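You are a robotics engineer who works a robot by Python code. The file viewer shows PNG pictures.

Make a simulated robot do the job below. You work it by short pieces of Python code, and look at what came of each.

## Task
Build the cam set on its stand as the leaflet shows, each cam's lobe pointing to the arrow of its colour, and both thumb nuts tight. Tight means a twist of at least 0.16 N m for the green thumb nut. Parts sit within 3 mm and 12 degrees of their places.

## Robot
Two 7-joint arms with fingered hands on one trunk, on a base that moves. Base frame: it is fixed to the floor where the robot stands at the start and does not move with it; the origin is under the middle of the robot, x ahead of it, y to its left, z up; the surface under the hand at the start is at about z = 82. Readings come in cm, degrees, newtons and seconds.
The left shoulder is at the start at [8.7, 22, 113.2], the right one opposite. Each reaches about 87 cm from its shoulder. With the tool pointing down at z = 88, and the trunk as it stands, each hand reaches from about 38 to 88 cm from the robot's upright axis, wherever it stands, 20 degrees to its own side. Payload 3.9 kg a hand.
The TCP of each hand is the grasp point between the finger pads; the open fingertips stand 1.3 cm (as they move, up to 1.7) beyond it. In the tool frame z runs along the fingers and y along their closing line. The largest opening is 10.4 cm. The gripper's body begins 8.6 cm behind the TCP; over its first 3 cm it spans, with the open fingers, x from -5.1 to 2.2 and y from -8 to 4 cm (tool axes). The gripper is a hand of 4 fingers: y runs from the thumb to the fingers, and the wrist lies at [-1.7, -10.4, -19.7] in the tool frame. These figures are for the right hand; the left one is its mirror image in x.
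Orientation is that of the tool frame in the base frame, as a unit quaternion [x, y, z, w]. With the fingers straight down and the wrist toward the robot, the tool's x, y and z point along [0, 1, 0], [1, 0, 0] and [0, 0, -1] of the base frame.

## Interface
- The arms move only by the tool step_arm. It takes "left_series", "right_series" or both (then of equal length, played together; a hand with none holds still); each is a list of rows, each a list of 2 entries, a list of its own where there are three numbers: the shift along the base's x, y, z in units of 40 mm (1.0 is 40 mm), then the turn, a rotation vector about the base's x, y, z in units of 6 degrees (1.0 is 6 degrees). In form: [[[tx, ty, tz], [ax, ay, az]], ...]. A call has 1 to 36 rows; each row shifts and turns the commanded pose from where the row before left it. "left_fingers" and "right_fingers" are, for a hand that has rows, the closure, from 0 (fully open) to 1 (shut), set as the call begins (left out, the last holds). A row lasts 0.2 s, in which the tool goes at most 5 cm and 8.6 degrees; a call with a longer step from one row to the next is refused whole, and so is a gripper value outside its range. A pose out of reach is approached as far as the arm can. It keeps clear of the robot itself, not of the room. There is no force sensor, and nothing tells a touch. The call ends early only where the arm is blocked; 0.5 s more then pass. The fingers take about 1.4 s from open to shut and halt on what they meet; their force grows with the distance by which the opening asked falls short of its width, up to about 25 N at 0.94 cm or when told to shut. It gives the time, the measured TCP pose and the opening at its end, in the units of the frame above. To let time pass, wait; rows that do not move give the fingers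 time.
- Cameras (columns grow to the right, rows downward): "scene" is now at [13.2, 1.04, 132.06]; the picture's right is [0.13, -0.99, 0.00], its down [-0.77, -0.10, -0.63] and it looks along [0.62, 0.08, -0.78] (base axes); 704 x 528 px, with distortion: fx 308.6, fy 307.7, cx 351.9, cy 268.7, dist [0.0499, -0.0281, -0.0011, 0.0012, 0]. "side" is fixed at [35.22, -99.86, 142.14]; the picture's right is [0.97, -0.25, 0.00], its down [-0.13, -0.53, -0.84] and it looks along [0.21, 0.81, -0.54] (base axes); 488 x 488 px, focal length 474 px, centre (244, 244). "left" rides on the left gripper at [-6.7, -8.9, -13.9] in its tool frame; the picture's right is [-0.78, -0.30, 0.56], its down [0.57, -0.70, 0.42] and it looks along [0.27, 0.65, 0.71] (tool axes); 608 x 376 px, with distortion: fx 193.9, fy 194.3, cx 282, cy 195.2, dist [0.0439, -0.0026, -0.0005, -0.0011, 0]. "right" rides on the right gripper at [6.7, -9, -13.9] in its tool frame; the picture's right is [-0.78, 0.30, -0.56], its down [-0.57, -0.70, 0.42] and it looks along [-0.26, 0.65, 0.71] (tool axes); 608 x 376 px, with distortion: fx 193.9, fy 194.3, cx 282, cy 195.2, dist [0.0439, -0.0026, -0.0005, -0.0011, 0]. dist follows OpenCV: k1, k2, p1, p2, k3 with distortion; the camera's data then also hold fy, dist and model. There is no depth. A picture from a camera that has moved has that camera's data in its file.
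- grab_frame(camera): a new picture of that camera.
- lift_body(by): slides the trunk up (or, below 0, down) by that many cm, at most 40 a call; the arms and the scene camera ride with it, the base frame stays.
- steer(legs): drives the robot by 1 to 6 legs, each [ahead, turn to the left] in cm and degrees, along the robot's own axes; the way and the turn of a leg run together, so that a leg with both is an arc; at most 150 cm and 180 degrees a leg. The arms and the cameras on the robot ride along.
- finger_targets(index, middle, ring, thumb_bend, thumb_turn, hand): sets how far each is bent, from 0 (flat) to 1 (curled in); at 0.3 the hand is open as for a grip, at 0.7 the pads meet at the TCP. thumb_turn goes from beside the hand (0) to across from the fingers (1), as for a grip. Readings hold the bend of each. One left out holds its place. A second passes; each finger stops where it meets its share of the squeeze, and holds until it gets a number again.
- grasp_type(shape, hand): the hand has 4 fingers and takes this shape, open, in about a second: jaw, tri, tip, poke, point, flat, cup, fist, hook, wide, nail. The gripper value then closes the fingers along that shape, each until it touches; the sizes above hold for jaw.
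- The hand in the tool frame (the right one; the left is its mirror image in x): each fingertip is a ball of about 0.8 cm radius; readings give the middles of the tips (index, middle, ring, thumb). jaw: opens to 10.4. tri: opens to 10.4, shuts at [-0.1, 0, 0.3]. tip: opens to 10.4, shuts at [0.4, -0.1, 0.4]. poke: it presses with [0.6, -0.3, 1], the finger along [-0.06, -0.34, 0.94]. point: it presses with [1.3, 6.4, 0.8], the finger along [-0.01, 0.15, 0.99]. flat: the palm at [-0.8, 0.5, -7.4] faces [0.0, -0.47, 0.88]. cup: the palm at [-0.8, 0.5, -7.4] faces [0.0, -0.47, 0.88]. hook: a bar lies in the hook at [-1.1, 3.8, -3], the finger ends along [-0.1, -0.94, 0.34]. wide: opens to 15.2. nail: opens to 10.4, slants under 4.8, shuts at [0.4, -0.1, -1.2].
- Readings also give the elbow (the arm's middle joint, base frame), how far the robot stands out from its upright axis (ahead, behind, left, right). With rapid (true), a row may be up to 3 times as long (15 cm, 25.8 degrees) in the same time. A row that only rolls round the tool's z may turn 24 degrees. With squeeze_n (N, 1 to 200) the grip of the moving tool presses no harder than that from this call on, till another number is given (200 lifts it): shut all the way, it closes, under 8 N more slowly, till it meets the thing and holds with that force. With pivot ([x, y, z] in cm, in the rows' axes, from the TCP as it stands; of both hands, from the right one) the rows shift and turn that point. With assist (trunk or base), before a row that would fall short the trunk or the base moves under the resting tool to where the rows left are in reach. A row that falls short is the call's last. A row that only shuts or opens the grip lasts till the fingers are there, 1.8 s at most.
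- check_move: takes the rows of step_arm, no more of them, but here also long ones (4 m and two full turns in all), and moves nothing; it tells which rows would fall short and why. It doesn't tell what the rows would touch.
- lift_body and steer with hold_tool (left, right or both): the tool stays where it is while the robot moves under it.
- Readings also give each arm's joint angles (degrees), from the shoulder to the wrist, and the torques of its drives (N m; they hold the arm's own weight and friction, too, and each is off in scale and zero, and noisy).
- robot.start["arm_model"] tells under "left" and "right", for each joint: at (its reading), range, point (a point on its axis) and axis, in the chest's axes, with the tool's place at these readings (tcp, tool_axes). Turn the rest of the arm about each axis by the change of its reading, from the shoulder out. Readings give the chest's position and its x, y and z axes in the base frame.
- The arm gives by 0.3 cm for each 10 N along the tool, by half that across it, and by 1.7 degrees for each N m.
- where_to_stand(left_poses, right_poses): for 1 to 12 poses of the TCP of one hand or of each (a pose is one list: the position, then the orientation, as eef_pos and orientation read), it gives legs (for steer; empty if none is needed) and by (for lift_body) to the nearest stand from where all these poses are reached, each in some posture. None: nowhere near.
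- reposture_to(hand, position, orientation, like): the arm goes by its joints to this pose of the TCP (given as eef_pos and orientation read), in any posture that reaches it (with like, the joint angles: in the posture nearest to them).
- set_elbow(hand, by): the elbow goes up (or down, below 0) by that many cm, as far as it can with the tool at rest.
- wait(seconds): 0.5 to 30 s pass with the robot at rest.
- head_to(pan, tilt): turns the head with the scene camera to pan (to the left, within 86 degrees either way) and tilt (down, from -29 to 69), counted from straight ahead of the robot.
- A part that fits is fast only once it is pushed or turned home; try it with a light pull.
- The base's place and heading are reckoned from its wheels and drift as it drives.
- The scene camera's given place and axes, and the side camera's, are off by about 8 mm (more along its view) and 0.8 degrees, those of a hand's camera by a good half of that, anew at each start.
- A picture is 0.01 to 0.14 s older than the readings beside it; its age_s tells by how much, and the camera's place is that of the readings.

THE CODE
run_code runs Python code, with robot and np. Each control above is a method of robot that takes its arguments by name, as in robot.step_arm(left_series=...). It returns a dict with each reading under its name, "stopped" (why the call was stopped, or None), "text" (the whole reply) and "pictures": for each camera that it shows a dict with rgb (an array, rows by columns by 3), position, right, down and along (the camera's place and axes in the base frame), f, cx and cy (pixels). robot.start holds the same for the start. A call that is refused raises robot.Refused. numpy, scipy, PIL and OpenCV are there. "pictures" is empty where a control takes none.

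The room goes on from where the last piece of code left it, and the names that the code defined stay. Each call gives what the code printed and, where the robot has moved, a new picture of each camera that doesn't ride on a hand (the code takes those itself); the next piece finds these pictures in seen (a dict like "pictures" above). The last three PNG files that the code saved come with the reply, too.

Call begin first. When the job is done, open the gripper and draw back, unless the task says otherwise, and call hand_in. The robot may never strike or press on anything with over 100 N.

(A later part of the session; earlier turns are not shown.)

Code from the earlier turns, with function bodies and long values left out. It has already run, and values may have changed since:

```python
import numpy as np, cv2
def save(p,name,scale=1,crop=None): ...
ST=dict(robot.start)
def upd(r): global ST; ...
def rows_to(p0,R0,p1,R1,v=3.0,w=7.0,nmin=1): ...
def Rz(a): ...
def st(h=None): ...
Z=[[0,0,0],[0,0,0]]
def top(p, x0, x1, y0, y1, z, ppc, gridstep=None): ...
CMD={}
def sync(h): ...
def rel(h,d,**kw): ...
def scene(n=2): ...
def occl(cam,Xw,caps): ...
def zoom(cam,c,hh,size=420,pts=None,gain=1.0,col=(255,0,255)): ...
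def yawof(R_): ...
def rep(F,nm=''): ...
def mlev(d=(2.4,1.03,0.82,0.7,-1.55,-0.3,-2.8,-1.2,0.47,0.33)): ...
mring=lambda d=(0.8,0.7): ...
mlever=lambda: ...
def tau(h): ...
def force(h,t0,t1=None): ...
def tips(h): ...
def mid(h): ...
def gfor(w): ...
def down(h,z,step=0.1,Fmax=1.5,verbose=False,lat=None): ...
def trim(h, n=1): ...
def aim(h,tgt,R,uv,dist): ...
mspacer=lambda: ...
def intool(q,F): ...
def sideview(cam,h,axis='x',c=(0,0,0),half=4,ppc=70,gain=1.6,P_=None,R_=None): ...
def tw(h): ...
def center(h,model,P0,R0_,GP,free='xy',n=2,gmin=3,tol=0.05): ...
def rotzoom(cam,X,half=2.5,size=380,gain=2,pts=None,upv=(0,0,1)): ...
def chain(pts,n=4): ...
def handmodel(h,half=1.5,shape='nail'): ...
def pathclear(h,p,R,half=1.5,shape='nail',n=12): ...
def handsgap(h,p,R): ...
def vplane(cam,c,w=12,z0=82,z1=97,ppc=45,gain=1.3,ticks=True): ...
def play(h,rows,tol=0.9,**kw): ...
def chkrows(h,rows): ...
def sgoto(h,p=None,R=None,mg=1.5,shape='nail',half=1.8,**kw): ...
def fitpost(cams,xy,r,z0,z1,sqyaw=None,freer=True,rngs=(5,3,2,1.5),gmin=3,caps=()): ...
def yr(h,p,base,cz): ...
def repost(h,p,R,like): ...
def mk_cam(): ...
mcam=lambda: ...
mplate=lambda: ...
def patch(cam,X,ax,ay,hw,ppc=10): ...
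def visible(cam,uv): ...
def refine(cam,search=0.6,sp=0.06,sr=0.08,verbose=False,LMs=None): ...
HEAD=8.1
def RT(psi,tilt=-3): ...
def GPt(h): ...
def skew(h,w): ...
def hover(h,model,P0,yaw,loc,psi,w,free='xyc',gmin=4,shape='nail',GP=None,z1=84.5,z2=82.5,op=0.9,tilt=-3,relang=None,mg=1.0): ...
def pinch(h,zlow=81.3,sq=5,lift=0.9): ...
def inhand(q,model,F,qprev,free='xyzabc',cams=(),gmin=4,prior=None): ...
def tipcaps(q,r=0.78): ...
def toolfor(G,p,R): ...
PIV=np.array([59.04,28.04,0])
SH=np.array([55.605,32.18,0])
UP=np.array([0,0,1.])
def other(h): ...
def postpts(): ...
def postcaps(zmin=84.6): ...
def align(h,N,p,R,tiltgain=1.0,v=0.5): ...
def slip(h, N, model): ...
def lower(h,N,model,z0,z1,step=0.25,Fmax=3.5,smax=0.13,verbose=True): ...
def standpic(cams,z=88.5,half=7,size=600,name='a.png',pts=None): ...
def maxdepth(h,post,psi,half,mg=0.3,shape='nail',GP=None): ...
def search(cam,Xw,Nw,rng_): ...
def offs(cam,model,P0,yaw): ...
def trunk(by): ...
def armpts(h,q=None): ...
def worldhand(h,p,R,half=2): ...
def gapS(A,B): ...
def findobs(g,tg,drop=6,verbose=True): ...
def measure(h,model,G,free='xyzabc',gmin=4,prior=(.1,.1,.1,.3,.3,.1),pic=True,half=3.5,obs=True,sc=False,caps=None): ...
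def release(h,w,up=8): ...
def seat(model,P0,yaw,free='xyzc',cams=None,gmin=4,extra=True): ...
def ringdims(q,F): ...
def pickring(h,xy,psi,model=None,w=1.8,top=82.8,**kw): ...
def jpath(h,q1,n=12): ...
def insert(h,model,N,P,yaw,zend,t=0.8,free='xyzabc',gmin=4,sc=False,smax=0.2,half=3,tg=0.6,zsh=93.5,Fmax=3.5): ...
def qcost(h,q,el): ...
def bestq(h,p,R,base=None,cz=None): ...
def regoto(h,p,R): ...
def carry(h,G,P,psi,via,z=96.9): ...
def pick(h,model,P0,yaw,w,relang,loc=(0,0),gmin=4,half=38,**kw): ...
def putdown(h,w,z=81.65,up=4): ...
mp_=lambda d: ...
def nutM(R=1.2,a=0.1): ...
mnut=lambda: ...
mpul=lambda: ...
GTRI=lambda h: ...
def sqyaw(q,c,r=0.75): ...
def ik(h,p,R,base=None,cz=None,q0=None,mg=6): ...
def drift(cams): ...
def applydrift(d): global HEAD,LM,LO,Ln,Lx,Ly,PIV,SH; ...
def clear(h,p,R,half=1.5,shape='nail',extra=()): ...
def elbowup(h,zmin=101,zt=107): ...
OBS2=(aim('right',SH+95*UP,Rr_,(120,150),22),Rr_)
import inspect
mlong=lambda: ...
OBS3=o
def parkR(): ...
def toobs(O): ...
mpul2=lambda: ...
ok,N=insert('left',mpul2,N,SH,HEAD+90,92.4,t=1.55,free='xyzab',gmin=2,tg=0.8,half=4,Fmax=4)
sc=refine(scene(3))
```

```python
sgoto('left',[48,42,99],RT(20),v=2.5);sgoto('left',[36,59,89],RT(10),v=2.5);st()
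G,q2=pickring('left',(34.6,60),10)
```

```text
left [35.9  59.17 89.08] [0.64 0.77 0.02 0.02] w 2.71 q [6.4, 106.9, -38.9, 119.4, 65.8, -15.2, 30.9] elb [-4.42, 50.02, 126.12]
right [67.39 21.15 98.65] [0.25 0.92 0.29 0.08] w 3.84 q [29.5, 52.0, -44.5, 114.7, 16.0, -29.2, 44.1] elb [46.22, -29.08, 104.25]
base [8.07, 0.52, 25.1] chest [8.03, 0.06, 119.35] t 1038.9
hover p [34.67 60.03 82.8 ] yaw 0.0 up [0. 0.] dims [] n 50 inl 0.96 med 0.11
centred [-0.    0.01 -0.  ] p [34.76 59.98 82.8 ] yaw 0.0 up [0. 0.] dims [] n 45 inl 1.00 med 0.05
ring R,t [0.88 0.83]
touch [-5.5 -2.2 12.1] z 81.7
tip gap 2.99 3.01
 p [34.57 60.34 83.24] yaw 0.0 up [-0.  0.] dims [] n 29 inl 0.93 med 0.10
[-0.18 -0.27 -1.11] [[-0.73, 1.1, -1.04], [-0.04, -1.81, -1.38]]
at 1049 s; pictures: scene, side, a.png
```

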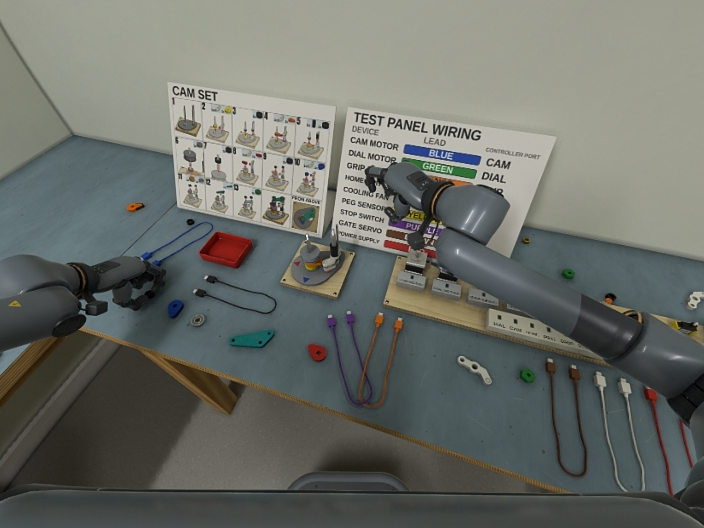

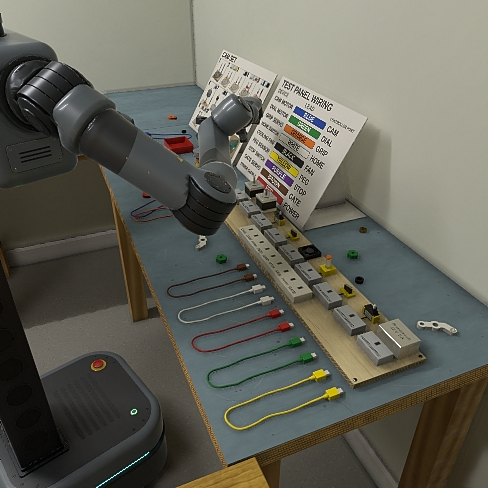

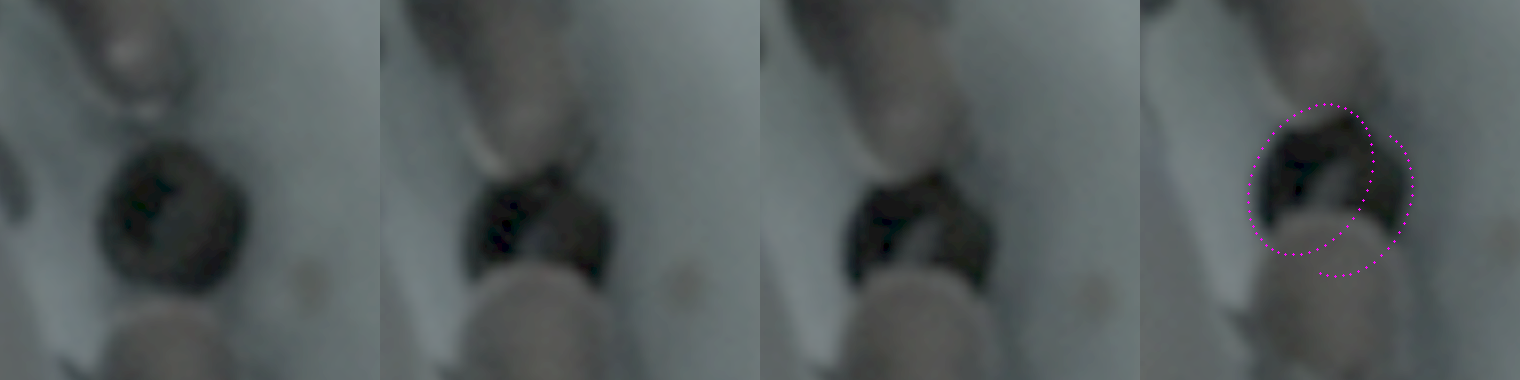

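```python
rel('left',[0,0,3],v=0.8);st()
if ST['left_elbow'][2]>116:
    upd(robot.set_elbow(hand='left',by=110-ST['left_elbow'][2]));sync('left');st()
print(tw('left'))
sgoto('right',*OBS2,v=2)
carry('left',G,SH,5,via=[([40,50,88],10),([46,40,92],8),([50,36,99],5)])
N=measure('left',mspacer,G,'xyzab',3)
```

```text
left [34.81 60.55 85.2 ] [0.64 0.77 0.02 0.02] w 1.09 q [5.5, 101.6, -41.5, 114.6, 64.6, -13.4, 26.3] elb [-4.66, 50.5, 123.4]
right [67.33 21.12 98.69] [0.25 0.92 0.29 0.08] w 3.84 q [29.5, 52.0, -44.4, 114.7, 16.0, -29.2, 44.1] elb [46.22, -29.08, 104.25]
base [8.07, 0.52, 25.1] chest [8.05, 0.02, 119.26] t 1050.1
left [34.8  60.52 85.25] [0.64 0.77 0.02 0.02] w 1.05 q [-16.5, 73.0, -1.3, 113.3, 65.8, -40.6, 4.1] elb [-9.19, 47.28, 110.58]
right [67.34 21.14 98.69] [0.25 0.92 0.29 0.08] w 3.84 q [29.7, 52.1, -44.4, 114.8, 16.2, -29.3, 44.1] elb [46.22, -29.08, 104.25]
base [8.07, 0.52, 25.1] chest [7.94, 0.08, 119.13] t 1051.7
2.92
[34.9, 44.5, -39.9, 120.4, 33.4, -77.6, 41.5] [14.05, 46.47, 103.32] 2.85
lm[59, 33] p [55.72 32.07 96.72] yaw -4.7 up [ 0.1  -0.08] dims [] n 69 inl 0.87 med 0.13
   tpos [-0.22 -0.21 -1.01] cmd err [-0.02  0.05 -0.07] gap 2.85
at 1061 s; pictures: scene, side, a.png
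```

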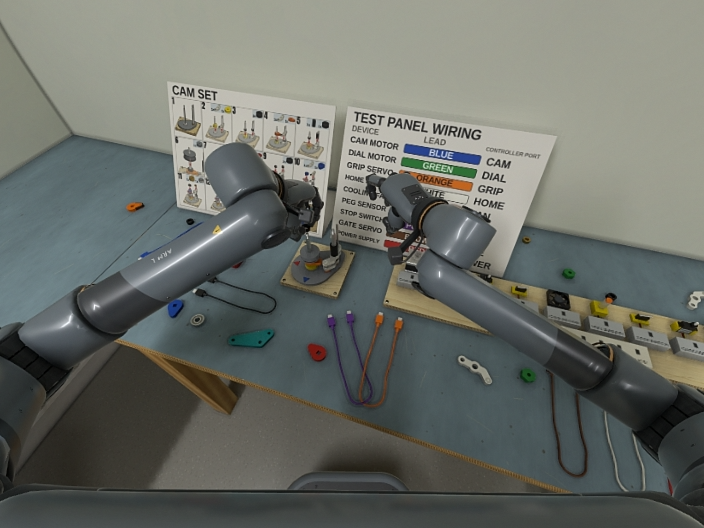

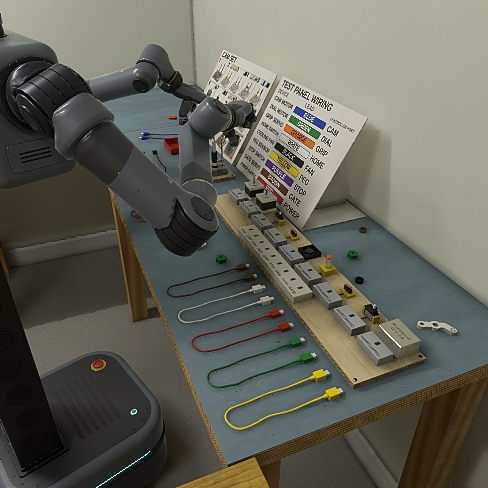

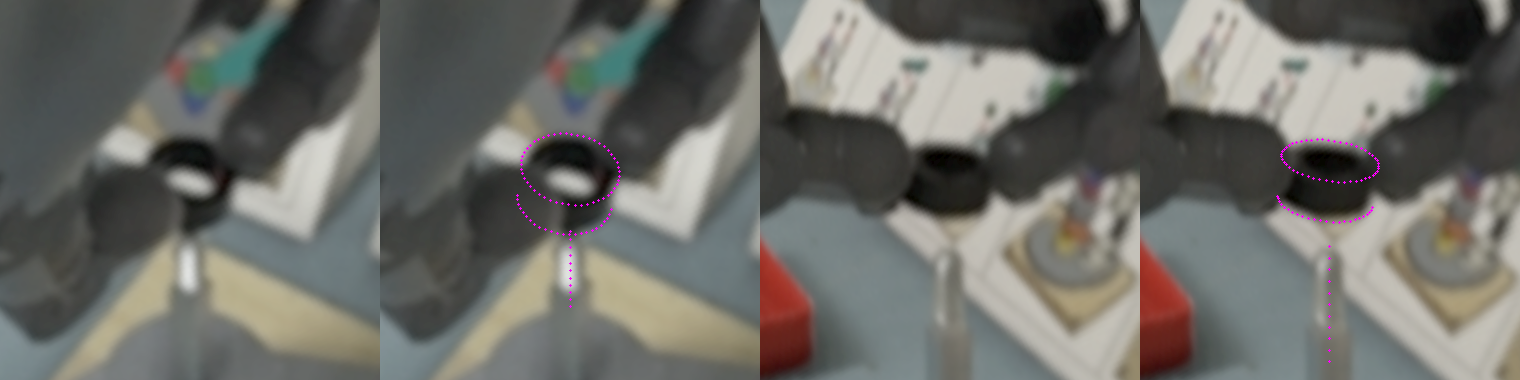

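```python
ok,N=insert('left',mspacer,N,SH,None,91.4,free='xyzab',gmin=3)
if ok:
    release('left',1.8,8);elbowup('right',zt=104)
    F=seat(mspacer,SH+90.2*UP,0,'xyz',gmin=3)
```

```text
lm[68, 33] p [55.62 32.09 96.2 ] yaw -4.5 up [ 0.04 -0.01] dims [] n 68 inl 0.96 med 0.13
   tpos [-0.2  -0.22 -1.01] cmd err [-0.08  0.07 -0.01] gap 2.85
lm[69, 29] p [55.76 32.01 94.45] yaw -4.3 up [ 0.07 -0.07] dims [] n 62 inl 0.82 med 0.16
   tpos [-0.24 -0.19 -0.99] cmd err [-0.02  0.08  0.05] gap 2.85
lm[63, 30] p [55.75 32.08 91.19] yaw -4.9 up [0.18 0.01] dims [] n 44 inl 0.89 med 0.14
   tpos [-0.14 -0.1  -0.9 ] cmd err [-0.07  0.05 -0.08] gap 2.72
ok True z 91.4
open 4.3
elbow right [42.86, -27.91, 99.92] -> [45.43, -29.22, 103.98] [ 0.06  0.09 -0.14]
seat p [55.68 32.04 90.15] yaw 0.0 up [0. 0.] dims [] n 122 inl 0.94 med 0.10
at 1077 s; pictures: scene, side, a.png
```

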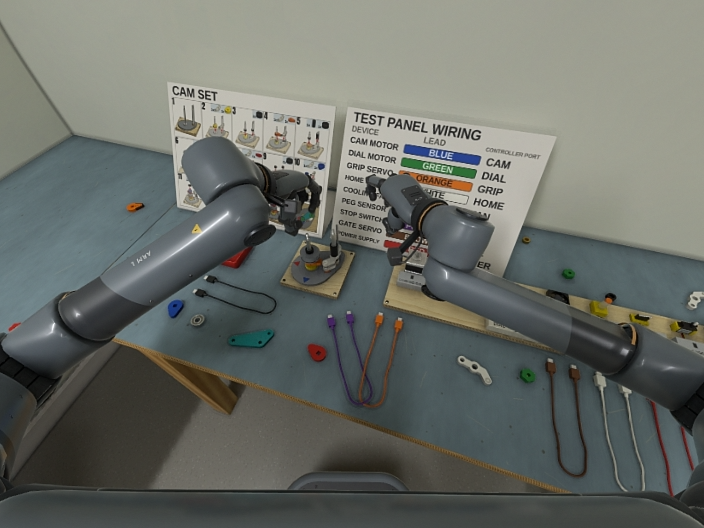

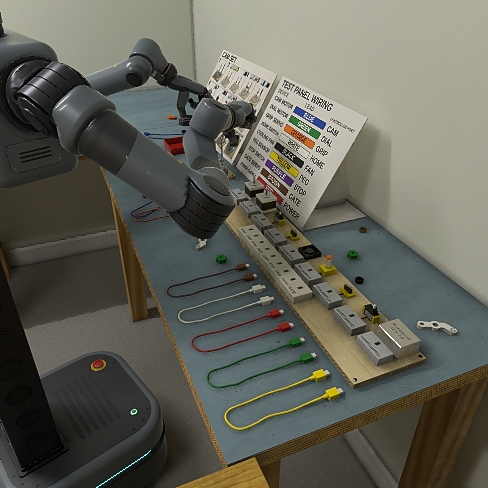

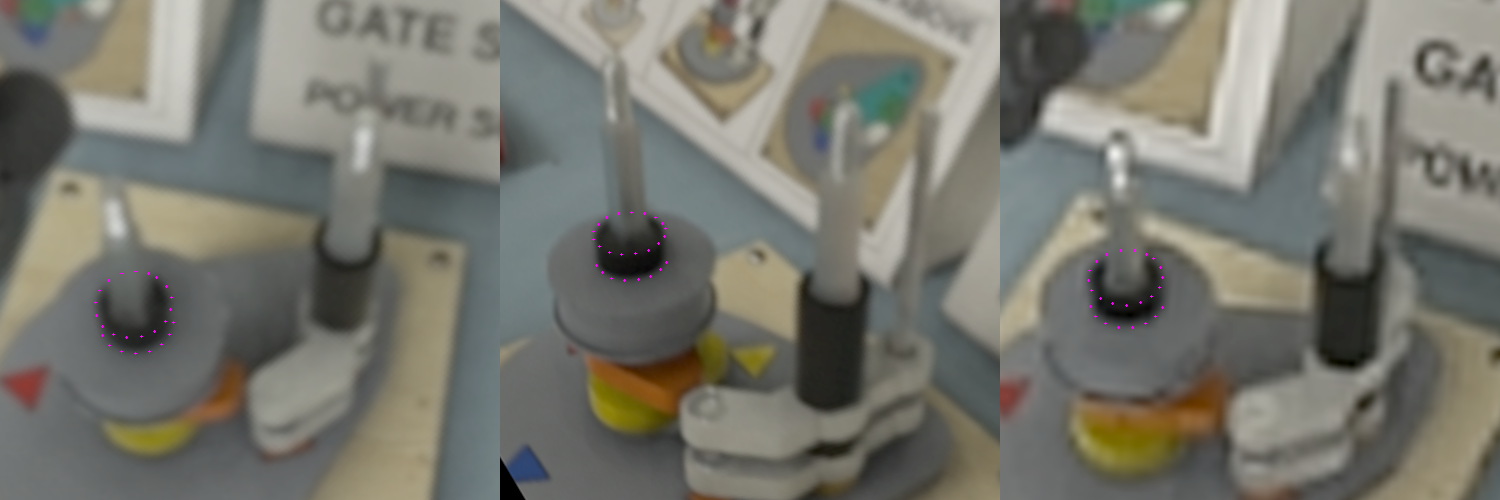

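```python
import linecache,re
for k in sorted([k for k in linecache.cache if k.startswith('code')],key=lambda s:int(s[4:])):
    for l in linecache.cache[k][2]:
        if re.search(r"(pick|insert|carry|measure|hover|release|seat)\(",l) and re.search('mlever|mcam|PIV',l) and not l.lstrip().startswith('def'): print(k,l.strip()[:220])
p=np.array([48.95,-6.7,81.4]);print(bestq('left',p,RT(6.3)),ik('left',p,RT(6.3),q0=ST['left_joint angles']))
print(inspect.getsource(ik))
```

```text
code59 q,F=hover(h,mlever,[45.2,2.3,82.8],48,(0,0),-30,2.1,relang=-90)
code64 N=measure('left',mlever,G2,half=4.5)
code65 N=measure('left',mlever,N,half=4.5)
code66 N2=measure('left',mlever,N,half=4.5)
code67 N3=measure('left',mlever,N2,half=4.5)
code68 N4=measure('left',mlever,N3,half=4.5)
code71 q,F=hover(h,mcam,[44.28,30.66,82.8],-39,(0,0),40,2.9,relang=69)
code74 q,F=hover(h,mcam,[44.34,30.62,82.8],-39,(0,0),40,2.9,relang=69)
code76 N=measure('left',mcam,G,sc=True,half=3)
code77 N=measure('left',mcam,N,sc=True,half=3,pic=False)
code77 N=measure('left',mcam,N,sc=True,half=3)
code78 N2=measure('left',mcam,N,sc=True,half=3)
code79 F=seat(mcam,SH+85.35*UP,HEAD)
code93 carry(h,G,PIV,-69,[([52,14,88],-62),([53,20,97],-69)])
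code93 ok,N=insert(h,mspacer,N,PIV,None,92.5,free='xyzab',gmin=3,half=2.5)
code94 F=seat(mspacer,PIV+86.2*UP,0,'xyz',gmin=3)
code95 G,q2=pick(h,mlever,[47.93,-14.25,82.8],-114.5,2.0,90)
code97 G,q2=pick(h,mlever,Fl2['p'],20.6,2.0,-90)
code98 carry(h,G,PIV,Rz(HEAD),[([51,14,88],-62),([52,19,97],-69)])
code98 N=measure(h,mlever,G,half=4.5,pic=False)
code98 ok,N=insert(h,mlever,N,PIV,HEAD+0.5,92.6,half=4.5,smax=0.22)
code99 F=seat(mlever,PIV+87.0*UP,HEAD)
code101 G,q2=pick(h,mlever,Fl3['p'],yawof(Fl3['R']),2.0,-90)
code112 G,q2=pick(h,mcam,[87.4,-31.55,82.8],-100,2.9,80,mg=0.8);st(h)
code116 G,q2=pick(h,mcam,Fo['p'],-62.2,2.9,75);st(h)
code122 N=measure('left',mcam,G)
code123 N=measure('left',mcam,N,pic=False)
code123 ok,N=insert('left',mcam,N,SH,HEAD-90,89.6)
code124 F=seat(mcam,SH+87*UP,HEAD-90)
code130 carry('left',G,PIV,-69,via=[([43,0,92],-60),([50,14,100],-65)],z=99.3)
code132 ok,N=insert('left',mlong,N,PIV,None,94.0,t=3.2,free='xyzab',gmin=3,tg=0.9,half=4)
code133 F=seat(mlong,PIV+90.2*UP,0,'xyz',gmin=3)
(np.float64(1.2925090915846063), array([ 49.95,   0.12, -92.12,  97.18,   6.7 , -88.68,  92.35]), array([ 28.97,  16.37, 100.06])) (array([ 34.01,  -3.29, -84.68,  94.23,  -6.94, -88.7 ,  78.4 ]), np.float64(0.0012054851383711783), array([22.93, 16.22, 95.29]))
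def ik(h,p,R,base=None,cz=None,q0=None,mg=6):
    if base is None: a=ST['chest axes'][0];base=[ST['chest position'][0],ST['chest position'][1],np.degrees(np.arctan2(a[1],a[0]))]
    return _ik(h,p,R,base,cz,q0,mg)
at 1077 s; pictures: none, as the robot has not moved
```

```python
parkR()
sgoto('left',[51,20,100],RT(0),v=2.5);sgoto('left',[50,6,92],RT(3),v=2.5);sgoto('left',[49,-5,87],RT(6),v=2);st()
G,q2=pick('left',mlever,[48.95,-6.7,82.8],83,2.0,-90);st()
```

```text
left [48.94 -5.08 87.05] [0.67 0.74 0.02 0.02] w 2.62 q [43.6, 0.7, -82.9, 104.4, 2.4, -95.6, 80.7] elb [25.11, 27.43, 98.1]
right [ 76.13 -13.99 103.02] [0.45 0.87 0.19 0.1 ] w 3.84 q [-56.5, 99.8, 33.1, 116.1, 27.1, -6.6, 68.7] elb [34.19, -43.77, 125.72]
base [8.07, 0.52, 25.1] chest [7.95, 0.03, 119.35] t 1086.4
hover p [48.9  -6.86 82.8 ] yaw 83.0 up [0. 0.] dims [] n 230 inl 0.88 med 0.13
psi 6.2
centred [-0.09 -0.06 -0.  ] p [48.88 -6.91 82.8 ] yaw 83.1 up [0. 0.] dims [] n 233 inl 0.86 med 0.15
touch [ 2.1 -2.5  3.9] z 81.58
tip gap 3.04 3.15
 p [48.95 -6.65 82.98] yaw 81.5 up [-0.05  0.01] dims [] n 165 inl 0.87 med 0.12
[-0.2  -0.14 -0.94] [[-0.8, 1.18, -1.14], [-0.01, -1.86, -1.31]]
left [49.08 -6.36 82.1 ] [0.67 0.74 0.02 0.02] w 1.4 q [42.2, -1.1, -87.5, 96.6, 0.3, -89.7, 84.7] elb [24.61, 26.28, 97.62]
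right [ 76.12 -13.94 103.09] [0.45 0.86 0.2  0.1 ] w 3.84 q [-56.7, 99.8, 33.3, 116.2, 27.2, -6.6, 68.6] elb [34.19, -43.77, 125.72]
base [8.07, 0.52, 25.1] chest [8.07, 0.0, 119.15] t 1096.7
at 1097 s; pictures: scene, side, a.png
```

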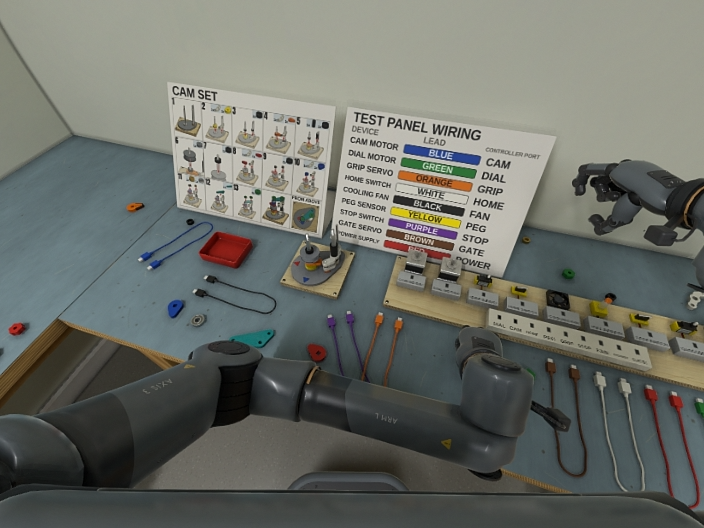

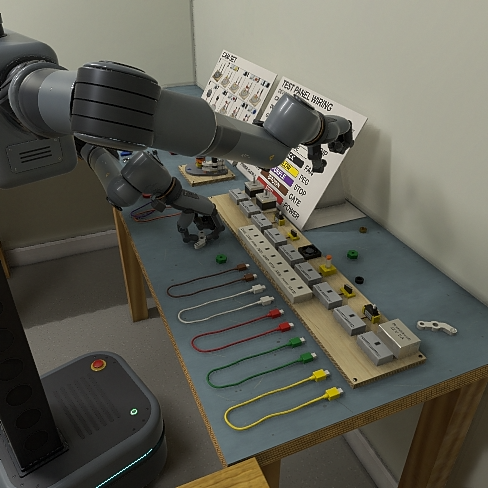

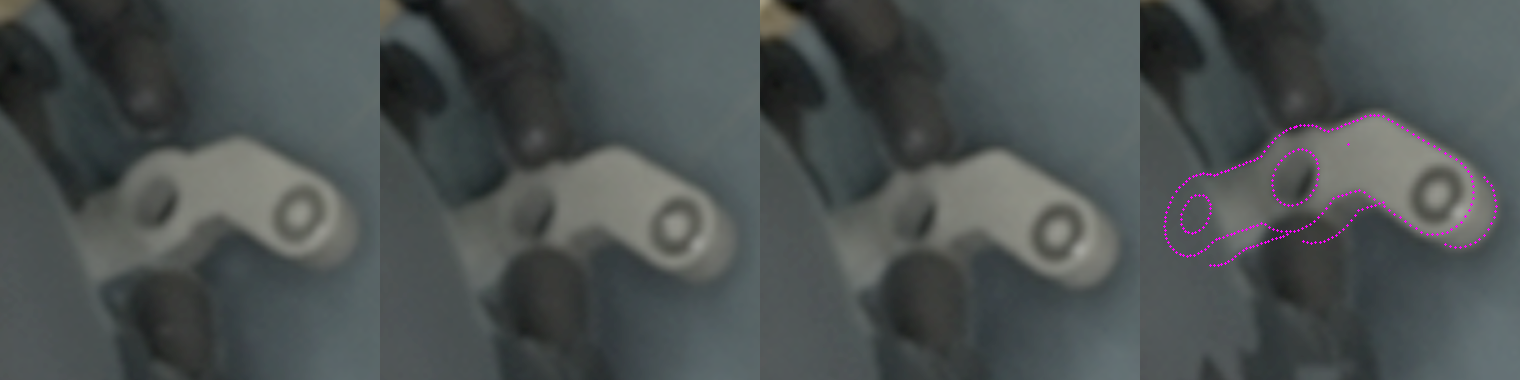

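```python
G['tpos']=G['tpos']+[-.05,-.06,-.11]
rel('left',[0,0,3.5],v=0.8);print(tw('left'))
carry('left',G,PIV,Rz(HEAD),[([49,4,87],-25),([51,14,88],-62),([52,19,97],-69)])
toobs(OBS3)
N=measure('left',mlever,G,half=4.5)
```

```text
3.15
[68.1, 49.0, -61.3, 92.4, 105.5, -63.2, -43.2] [22.52, 47.53, 116.6] 3.15
elbow right [37.85, -24.38, 94.85] -> [45.74, -28.99, 103.97] [0.07 0.07 0.12]
lm[7, 54] p [59.09 27.97 96.79] yaw 7.8 up [ 0.   -0.01] dims [] n 380 inl 0.73 med 0.19
   tpos [-0.23 -0.23 -1.04] cmd err [-0.02  0.06 -0.11] gap 3.15
at 1116 s; pictures: scene, side, a.png
```

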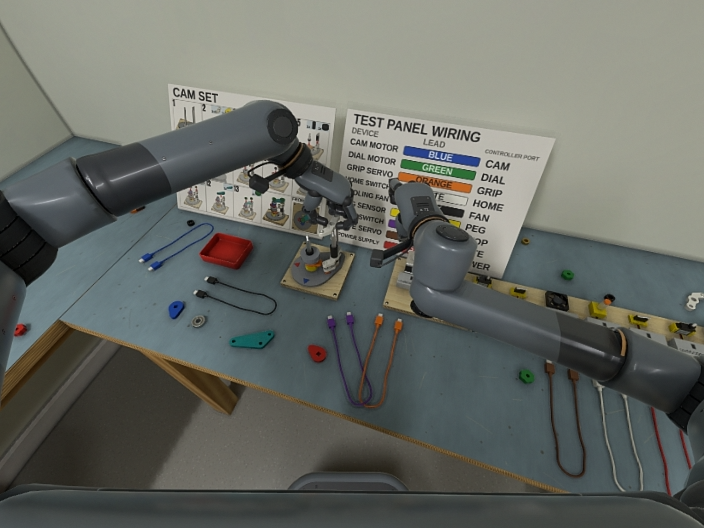

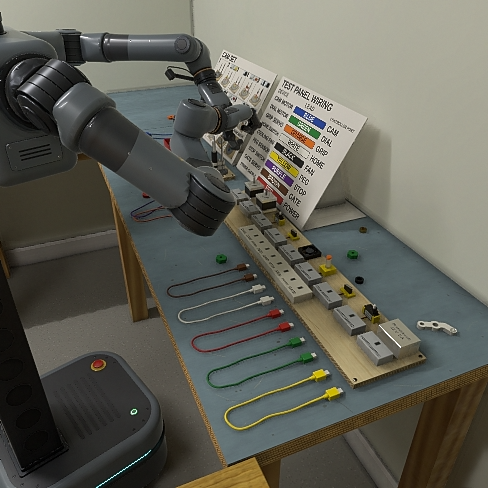

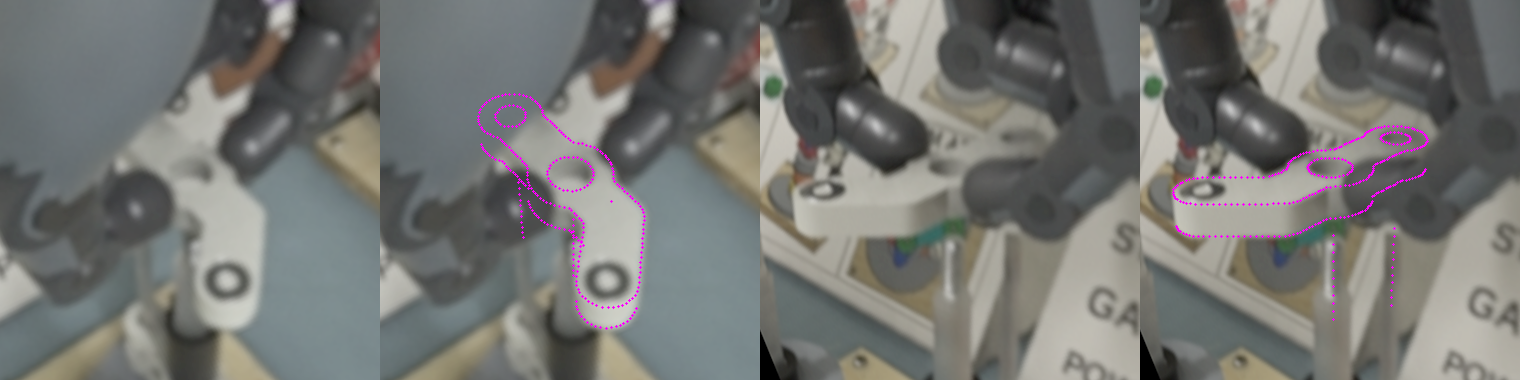

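```python
ok,N=insert('left',mlever,N,PIV,HEAD+0.5,92.6,half=4.5,smax=0.22)
```

```text
lm[7, 50] p [59.06 27.83 96.24] yaw 8.2 up [-0.  0.] dims [] n 364 inl 0.78 med 0.18
   tpos [-0.23 -0.22 -1.05] cmd err [-0.06  0.   -0.03] gap 3.15
lm[11, 47] p [59.18 27.97 94.41] yaw 9.0 up [0. 0.] dims [] n 359 inl 0.78 med 0.19
   tpos [-0.24 -0.23 -1.05] cmd err [ 0.02  0.09 -0.02] gap 3.15
lm[14, 50] p [59.12 27.88 92.62] yaw 9.4 up [-0.   -0.04] dims [] n 292 inl 0.80 med 0.19
   tpos [-0.23 -0.21 -1.01] cmd err [0.   0.08 0.04] gap 3.15
ok True z 92.6
at 1125 s; pictures: scene, side, a.png
```

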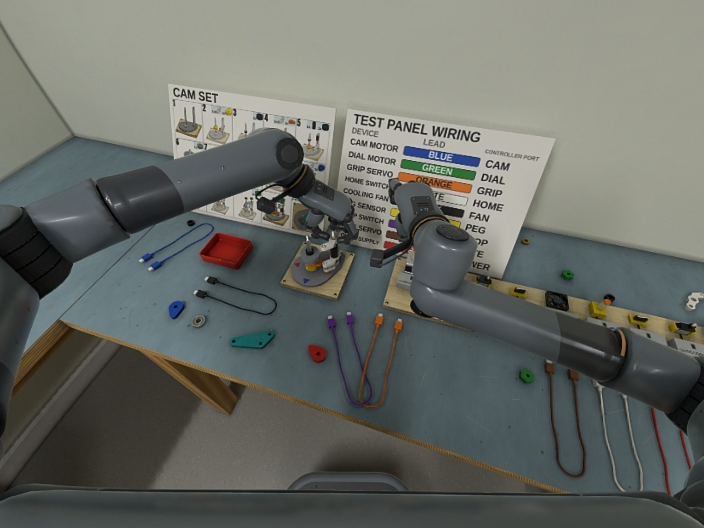

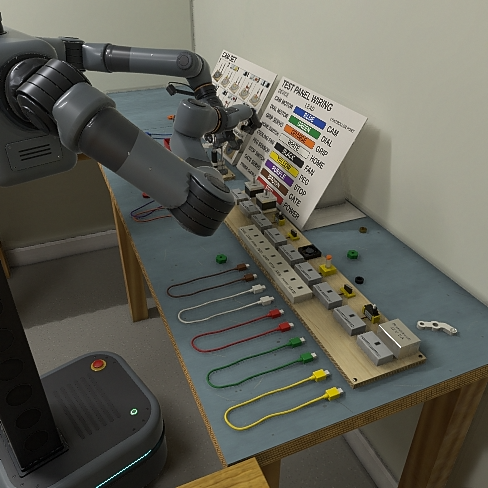

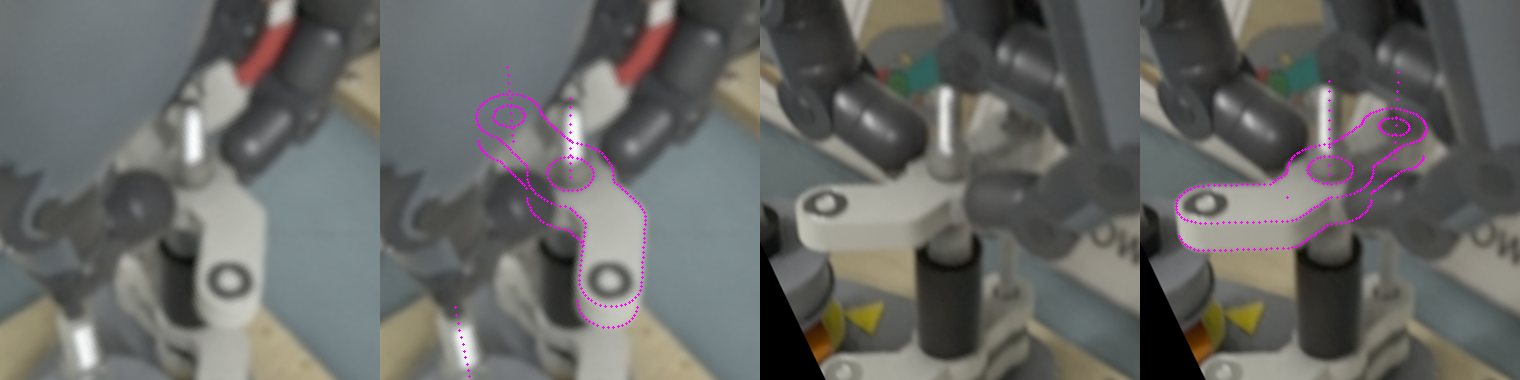

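```python
rel('left',[0,0,0.15],v=.3)
release('left',2.0,8)
F=seat(mlever,PIV+91.0*UP,HEAD)
```

```text
open 4.48
seat p [59.1  27.88 91.01] yaw 10.6 up [0. 0.] dims [] n 722 inl 0.78 med 0.23
at 1130 s; pictures: scene, side, a.png
```

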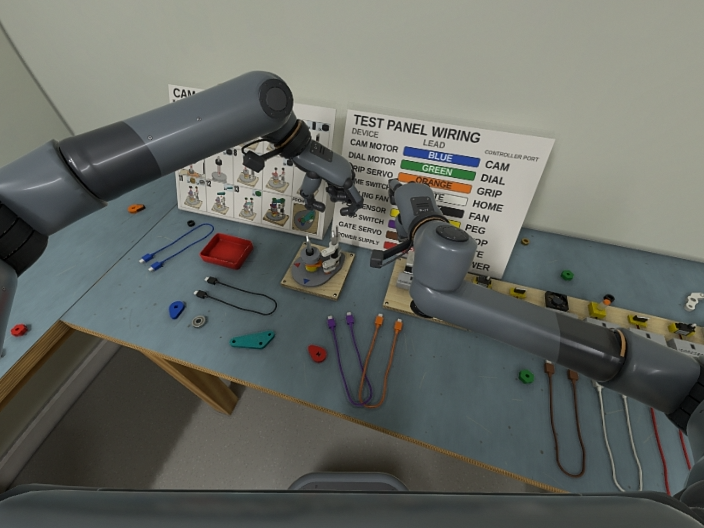

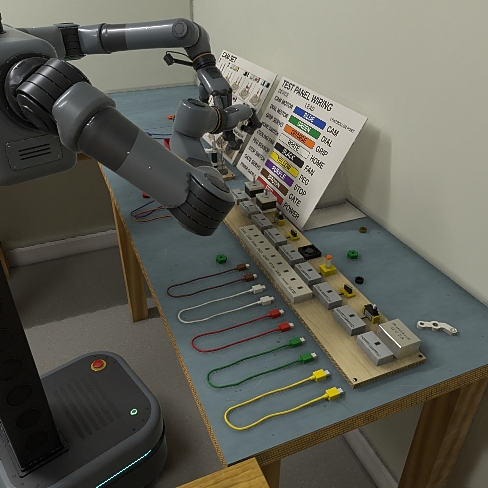

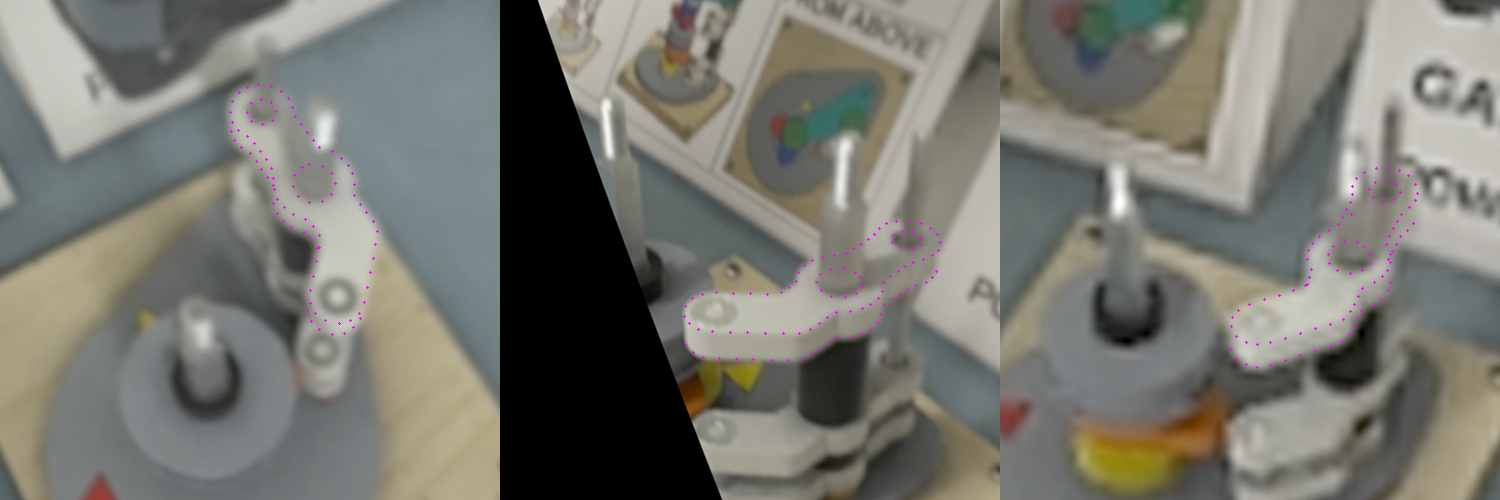

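```python
for ps in(-2,8): print(bestq('left',np.array([38.5,20.9,81.4]),RT(ps)),bestq('left',np.array([38.5,20.9,86]),RT(ps)))
sgoto('right',CMD['right'][0]+[3,-8,3],v=2)
sgoto('left',[52,24,100],RT(-40),v=2.5);sgoto('left',[46,22,91],RT(-10),v=2.5);st();print(handsgap('left',np.array([38.5,20.9,82]),RT(5)))
```

```text
(np.float64(3.4595923298528444), array([-29.38,   3.78, -39.49, 133.42, -11.78, -67.36,  -2.75]), array([-5.6 , 21.52, 93.29])) (np.float64(5.500005855116636), array([-28.9 ,  -2.24, -40.89, 138.68, -14.52, -76.14,  -7.1 ]), array([-4.9 , 18.49, 93.25]))
(np.float64(3.0780507409181452), array([-30.54,   3.38, -42.68, 131.53, -22.43, -65.81,  10.01]), array([-6.2 , 21.11, 93.58])) (np.float64(4.9418513535729485), array([-30.77,  -2.89, -44.46, 136.82, -24.91, -73.66,   3.98]), array([-5.77, 17.9 , 93.71]))
left [46.03 22.02 91.08] [0.77 0.64 0.01 0.02] w 2.84 q [45.9, 64.8, -72.9, 139.7, 25.3, -59.6, 61.6] elb [11.21, 51.34, 112.14]
right [ 69.27   8.53 100.96] [0.48 0.83 0.26 0.15] w 3.84 q [21.8, 69.5, -44.0, 128.4, -8.7, -52.5, 82.1] elb [43.77, -36.38, 109.76]
base [8.07, 0.52, 25.1] chest [7.93, 0.03, 119.48] t 1134.2
13.678971567952356
at 1134 s; pictures: scene, side
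```

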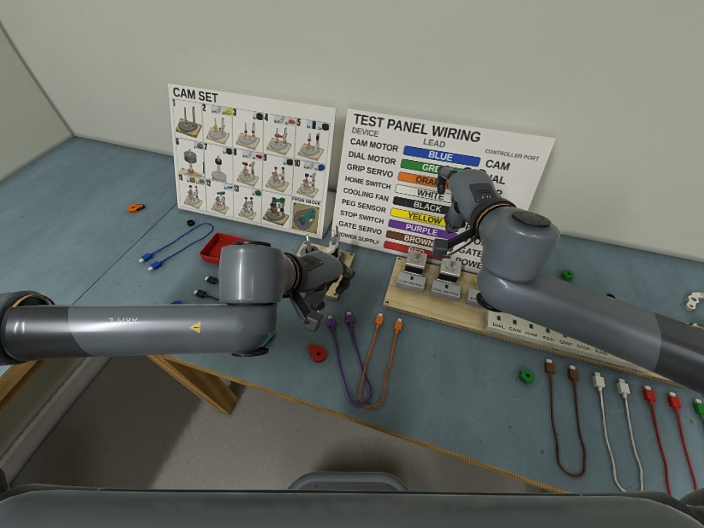

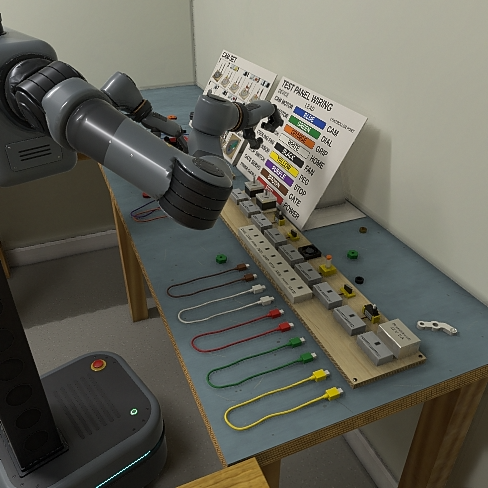

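```python
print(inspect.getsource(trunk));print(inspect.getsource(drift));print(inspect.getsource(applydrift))
for cz in(123,127,131):
    print(cz,bestq('left',np.array([38.5,20.9,81.4]),RT(8),cz=cz),bestq('left',np.array([38.5,20.9,85]),RT(8),cz=cz))
for b in([0.8,-2.9,25],[0,0,0],[-3,-4.6,25]):
    print(b,bestq('left',np.array([38.5,20.9,81.4]),RT(8),base=b),bestq('left',np.array([38.5,20.9,85]),RT(8),base=b))
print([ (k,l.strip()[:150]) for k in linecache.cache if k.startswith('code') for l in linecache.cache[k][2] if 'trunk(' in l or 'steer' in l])
```

```text
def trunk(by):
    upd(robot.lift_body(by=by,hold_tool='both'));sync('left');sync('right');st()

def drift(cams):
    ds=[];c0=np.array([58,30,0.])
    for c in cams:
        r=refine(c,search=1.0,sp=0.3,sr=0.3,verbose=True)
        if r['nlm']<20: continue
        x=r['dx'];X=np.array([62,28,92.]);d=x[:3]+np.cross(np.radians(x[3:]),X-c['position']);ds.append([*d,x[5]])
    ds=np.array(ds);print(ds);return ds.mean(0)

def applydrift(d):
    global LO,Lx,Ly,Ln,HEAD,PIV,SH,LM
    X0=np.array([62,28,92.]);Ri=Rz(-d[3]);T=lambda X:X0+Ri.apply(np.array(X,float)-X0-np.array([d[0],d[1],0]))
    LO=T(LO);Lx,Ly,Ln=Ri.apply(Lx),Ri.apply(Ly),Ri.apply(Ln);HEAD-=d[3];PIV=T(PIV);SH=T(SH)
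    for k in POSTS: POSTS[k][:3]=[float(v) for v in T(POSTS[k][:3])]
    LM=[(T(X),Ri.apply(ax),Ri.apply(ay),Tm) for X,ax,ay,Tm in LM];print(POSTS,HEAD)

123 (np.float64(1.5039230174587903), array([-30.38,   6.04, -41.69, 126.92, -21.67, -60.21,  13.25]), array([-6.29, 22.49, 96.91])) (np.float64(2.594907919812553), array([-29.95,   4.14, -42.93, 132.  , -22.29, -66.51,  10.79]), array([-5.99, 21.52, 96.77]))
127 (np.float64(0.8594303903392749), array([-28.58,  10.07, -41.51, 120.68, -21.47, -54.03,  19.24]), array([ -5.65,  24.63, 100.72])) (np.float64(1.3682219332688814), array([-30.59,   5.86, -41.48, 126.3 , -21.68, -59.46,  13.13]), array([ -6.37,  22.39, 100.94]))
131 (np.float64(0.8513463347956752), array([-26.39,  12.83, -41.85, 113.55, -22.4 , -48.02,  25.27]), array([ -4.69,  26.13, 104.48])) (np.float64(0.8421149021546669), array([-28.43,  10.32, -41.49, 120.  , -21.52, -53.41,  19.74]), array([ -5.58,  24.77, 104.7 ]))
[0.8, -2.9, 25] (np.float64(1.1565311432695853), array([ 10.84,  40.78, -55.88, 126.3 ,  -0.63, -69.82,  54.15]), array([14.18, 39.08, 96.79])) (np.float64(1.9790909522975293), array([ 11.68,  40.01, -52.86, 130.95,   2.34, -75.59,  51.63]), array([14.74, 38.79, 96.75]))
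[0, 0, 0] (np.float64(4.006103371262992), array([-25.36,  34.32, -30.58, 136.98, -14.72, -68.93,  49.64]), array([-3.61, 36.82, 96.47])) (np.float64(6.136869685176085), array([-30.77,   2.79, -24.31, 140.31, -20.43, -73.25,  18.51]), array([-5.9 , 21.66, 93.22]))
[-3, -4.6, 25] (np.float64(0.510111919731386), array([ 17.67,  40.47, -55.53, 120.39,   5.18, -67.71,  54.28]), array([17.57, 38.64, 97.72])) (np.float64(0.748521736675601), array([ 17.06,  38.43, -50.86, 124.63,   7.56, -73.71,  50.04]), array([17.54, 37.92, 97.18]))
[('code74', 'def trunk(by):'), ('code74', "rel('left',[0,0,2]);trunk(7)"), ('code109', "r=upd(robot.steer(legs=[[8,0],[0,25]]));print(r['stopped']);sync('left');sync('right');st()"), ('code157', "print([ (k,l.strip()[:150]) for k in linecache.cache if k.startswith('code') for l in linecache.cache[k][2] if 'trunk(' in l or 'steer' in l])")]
at 1134 s; pictures: none, as the robot has not moved
```

```python
trunk(10)
R=RT(8);print(chkrows('left',rows_to(*CMD['left'],np.array([38.9,21,85.]),R,3,7)))
```

```text
left [46.08 21.97 90.9 ] [0.77 0.64 0.01 0.02] w 2.84 q [36.7, 57.5, -79.1, 126.5, 10.1, -51.2, 62.6] elb [10.36, 49.12, 117.21]
right [ 69.38   8.6  100.92] [0.48 0.83 0.26 0.15] w 3.84 q [14.4, 59.8, -48.1, 115.5, -27.4, -44.5, 89.3] elb [40.9, -35.03, 114.78]
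base [8.07, 0.52, 25.1] chest [8.01, 0.06, 129.77] t 1136.3
every row is in reach
at 1136 s; pictures: scene, side
```

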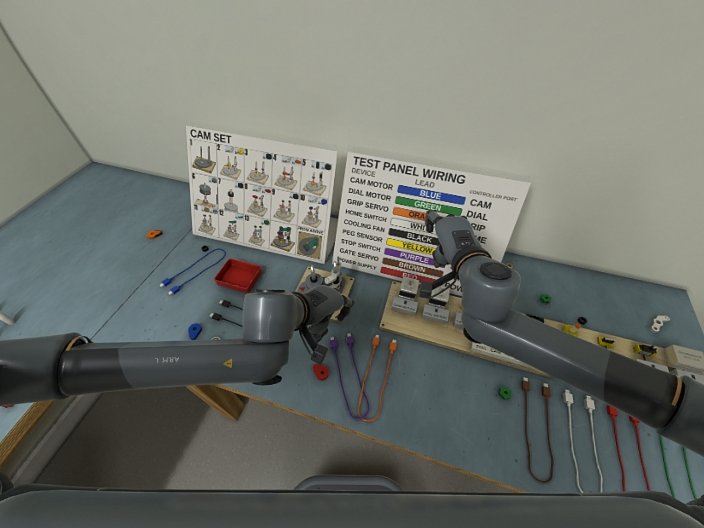

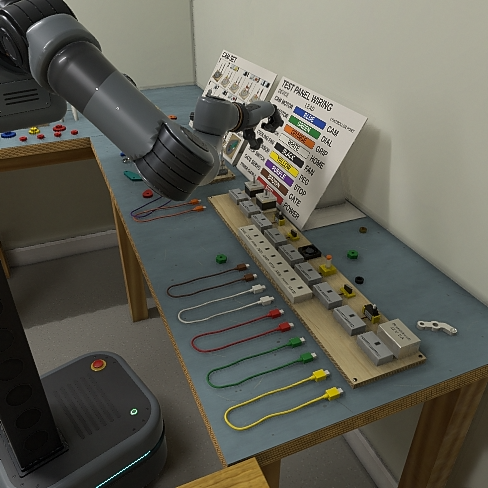

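```python
G,q2=pick('left',mcam,[38.53,20.89,82.8],77.2,2.9,-82);st()
```

```text
hover p [38.52 20.69 82.8 ] yaw 75.8 up [0. 0.] dims [] n 163 inl 0.78 med 0.23
psi 4.3
centred [ 0.01  0.06 -0.  ] p [38.54 20.76 82.8 ] yaw 78.5 up [0. 0.] dims [] n 139 inl 0.77 med 0.19
touch [0.8 0.  3.3] z 81.68
tip gap 3.93 3.95
 p [38.83 21.19 82.91] yaw 72.2 up [-0.06 -0.01] dims [] n 113 inl 0.95 med 0.07
[-0.04  0.16 -0.69] [[-0.9, 1.68, -1.19], [-0.04, -2.17, -1.3]]
left [38.74 21.19 82.17] [0.68 0.73 0.02 0.02] w 2.35 q [18.6, 52.9, -82.1, 120.4, -16.7, -56.4, 80.6] elb [4.4, 45.94, 111.09]
right [ 69.34   8.55 100.98] [0.48 0.83 0.26 0.15] w 3.84 q [14.4, 59.9, -48.1, 115.7, -27.3, -44.6, 89.2] elb [41.26, -35.33, 114.34]
base [8.07, 0.52, 25.1] chest [7.95, 0.06, 129.72] t 1147.2
at 1147 s; pictures: scene, side, a.png
```

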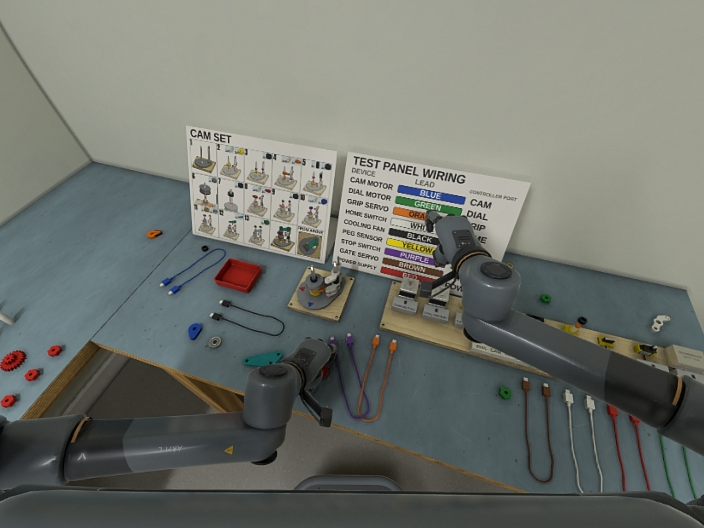

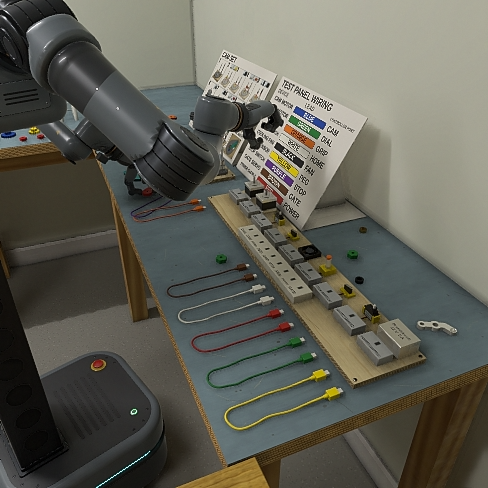

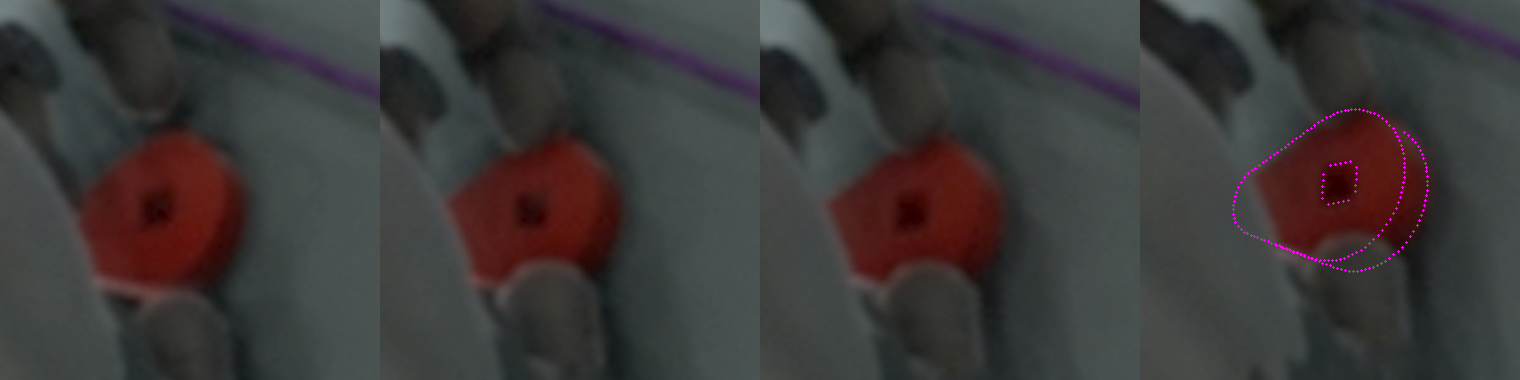

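```python
G['tpos']=np.array([-.21,-.07,-1.03])
rel('left',[1,0,3.5],v=0.8);print(tw('left'))
carry('left',G,SH,Rz(HEAD+90),[([46,23,90],12),([49,25,99],22)])
print(handsgap('right',*OBS2),ik('right',*OBS2,q0=ST['right_joint angles']))
o=findobs('right',SH+95.5*UP);print(o[0])
toobs(o);st()
N=measure('left',mcam,G)
```

```text
3.95
[39.1, 44.3, -60.7, 111.6, 19.3, -79.0, 76.7] [15.28, 46.11, 114.35] 3.95
6.964140559715713 (array([ 24.99,  48.79, -57.47, 103.8 , -28.81, -28.69,  84.54]), np.float64(0.00024050621491453886), array([ 20.26, -41.43, 112.06]))
[(50, -35, 21, np.float64(1.0), 28, np.float64(4.3)), (50, -35, 25, np.float64(1.0), 28, np.float64(8.0)), (60, -25, 21, np.float64(1.0), 24, np.float64(4.6))]
[65.64 21.11 98.14]
left [55.7  32.17 95.96] [ 0.5   0.87  0.   -0.  ] w 2.35 q [39.2, 44.4, -60.6, 111.8, 19.4, -79.2, 76.6] elb [15.66, 45.72, 113.82]
right [65.65 21.01 98.26] [0.33 0.9  0.28 0.1 ] w 3.84 q [26.1, 47.5, -57.4, 103.0, -27.3, -29.1, 83.4] elb [44.77, -27.91, 111.6]
base [8.07, 0.52, 25.1] chest [7.99, 0.02, 129.58] t 1157.2
lm[36, 33] p [55.54 32.   96.99] yaw 96.7 up [0.07 0.03] dims [] n 223 inl 0.80 med 0.14
   tpos [-0.2  -0.13 -1.05] cmd err [-0.1   0.01  0.06] gap 3.95
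at 1157 s; pictures: scene, side, a.png
```

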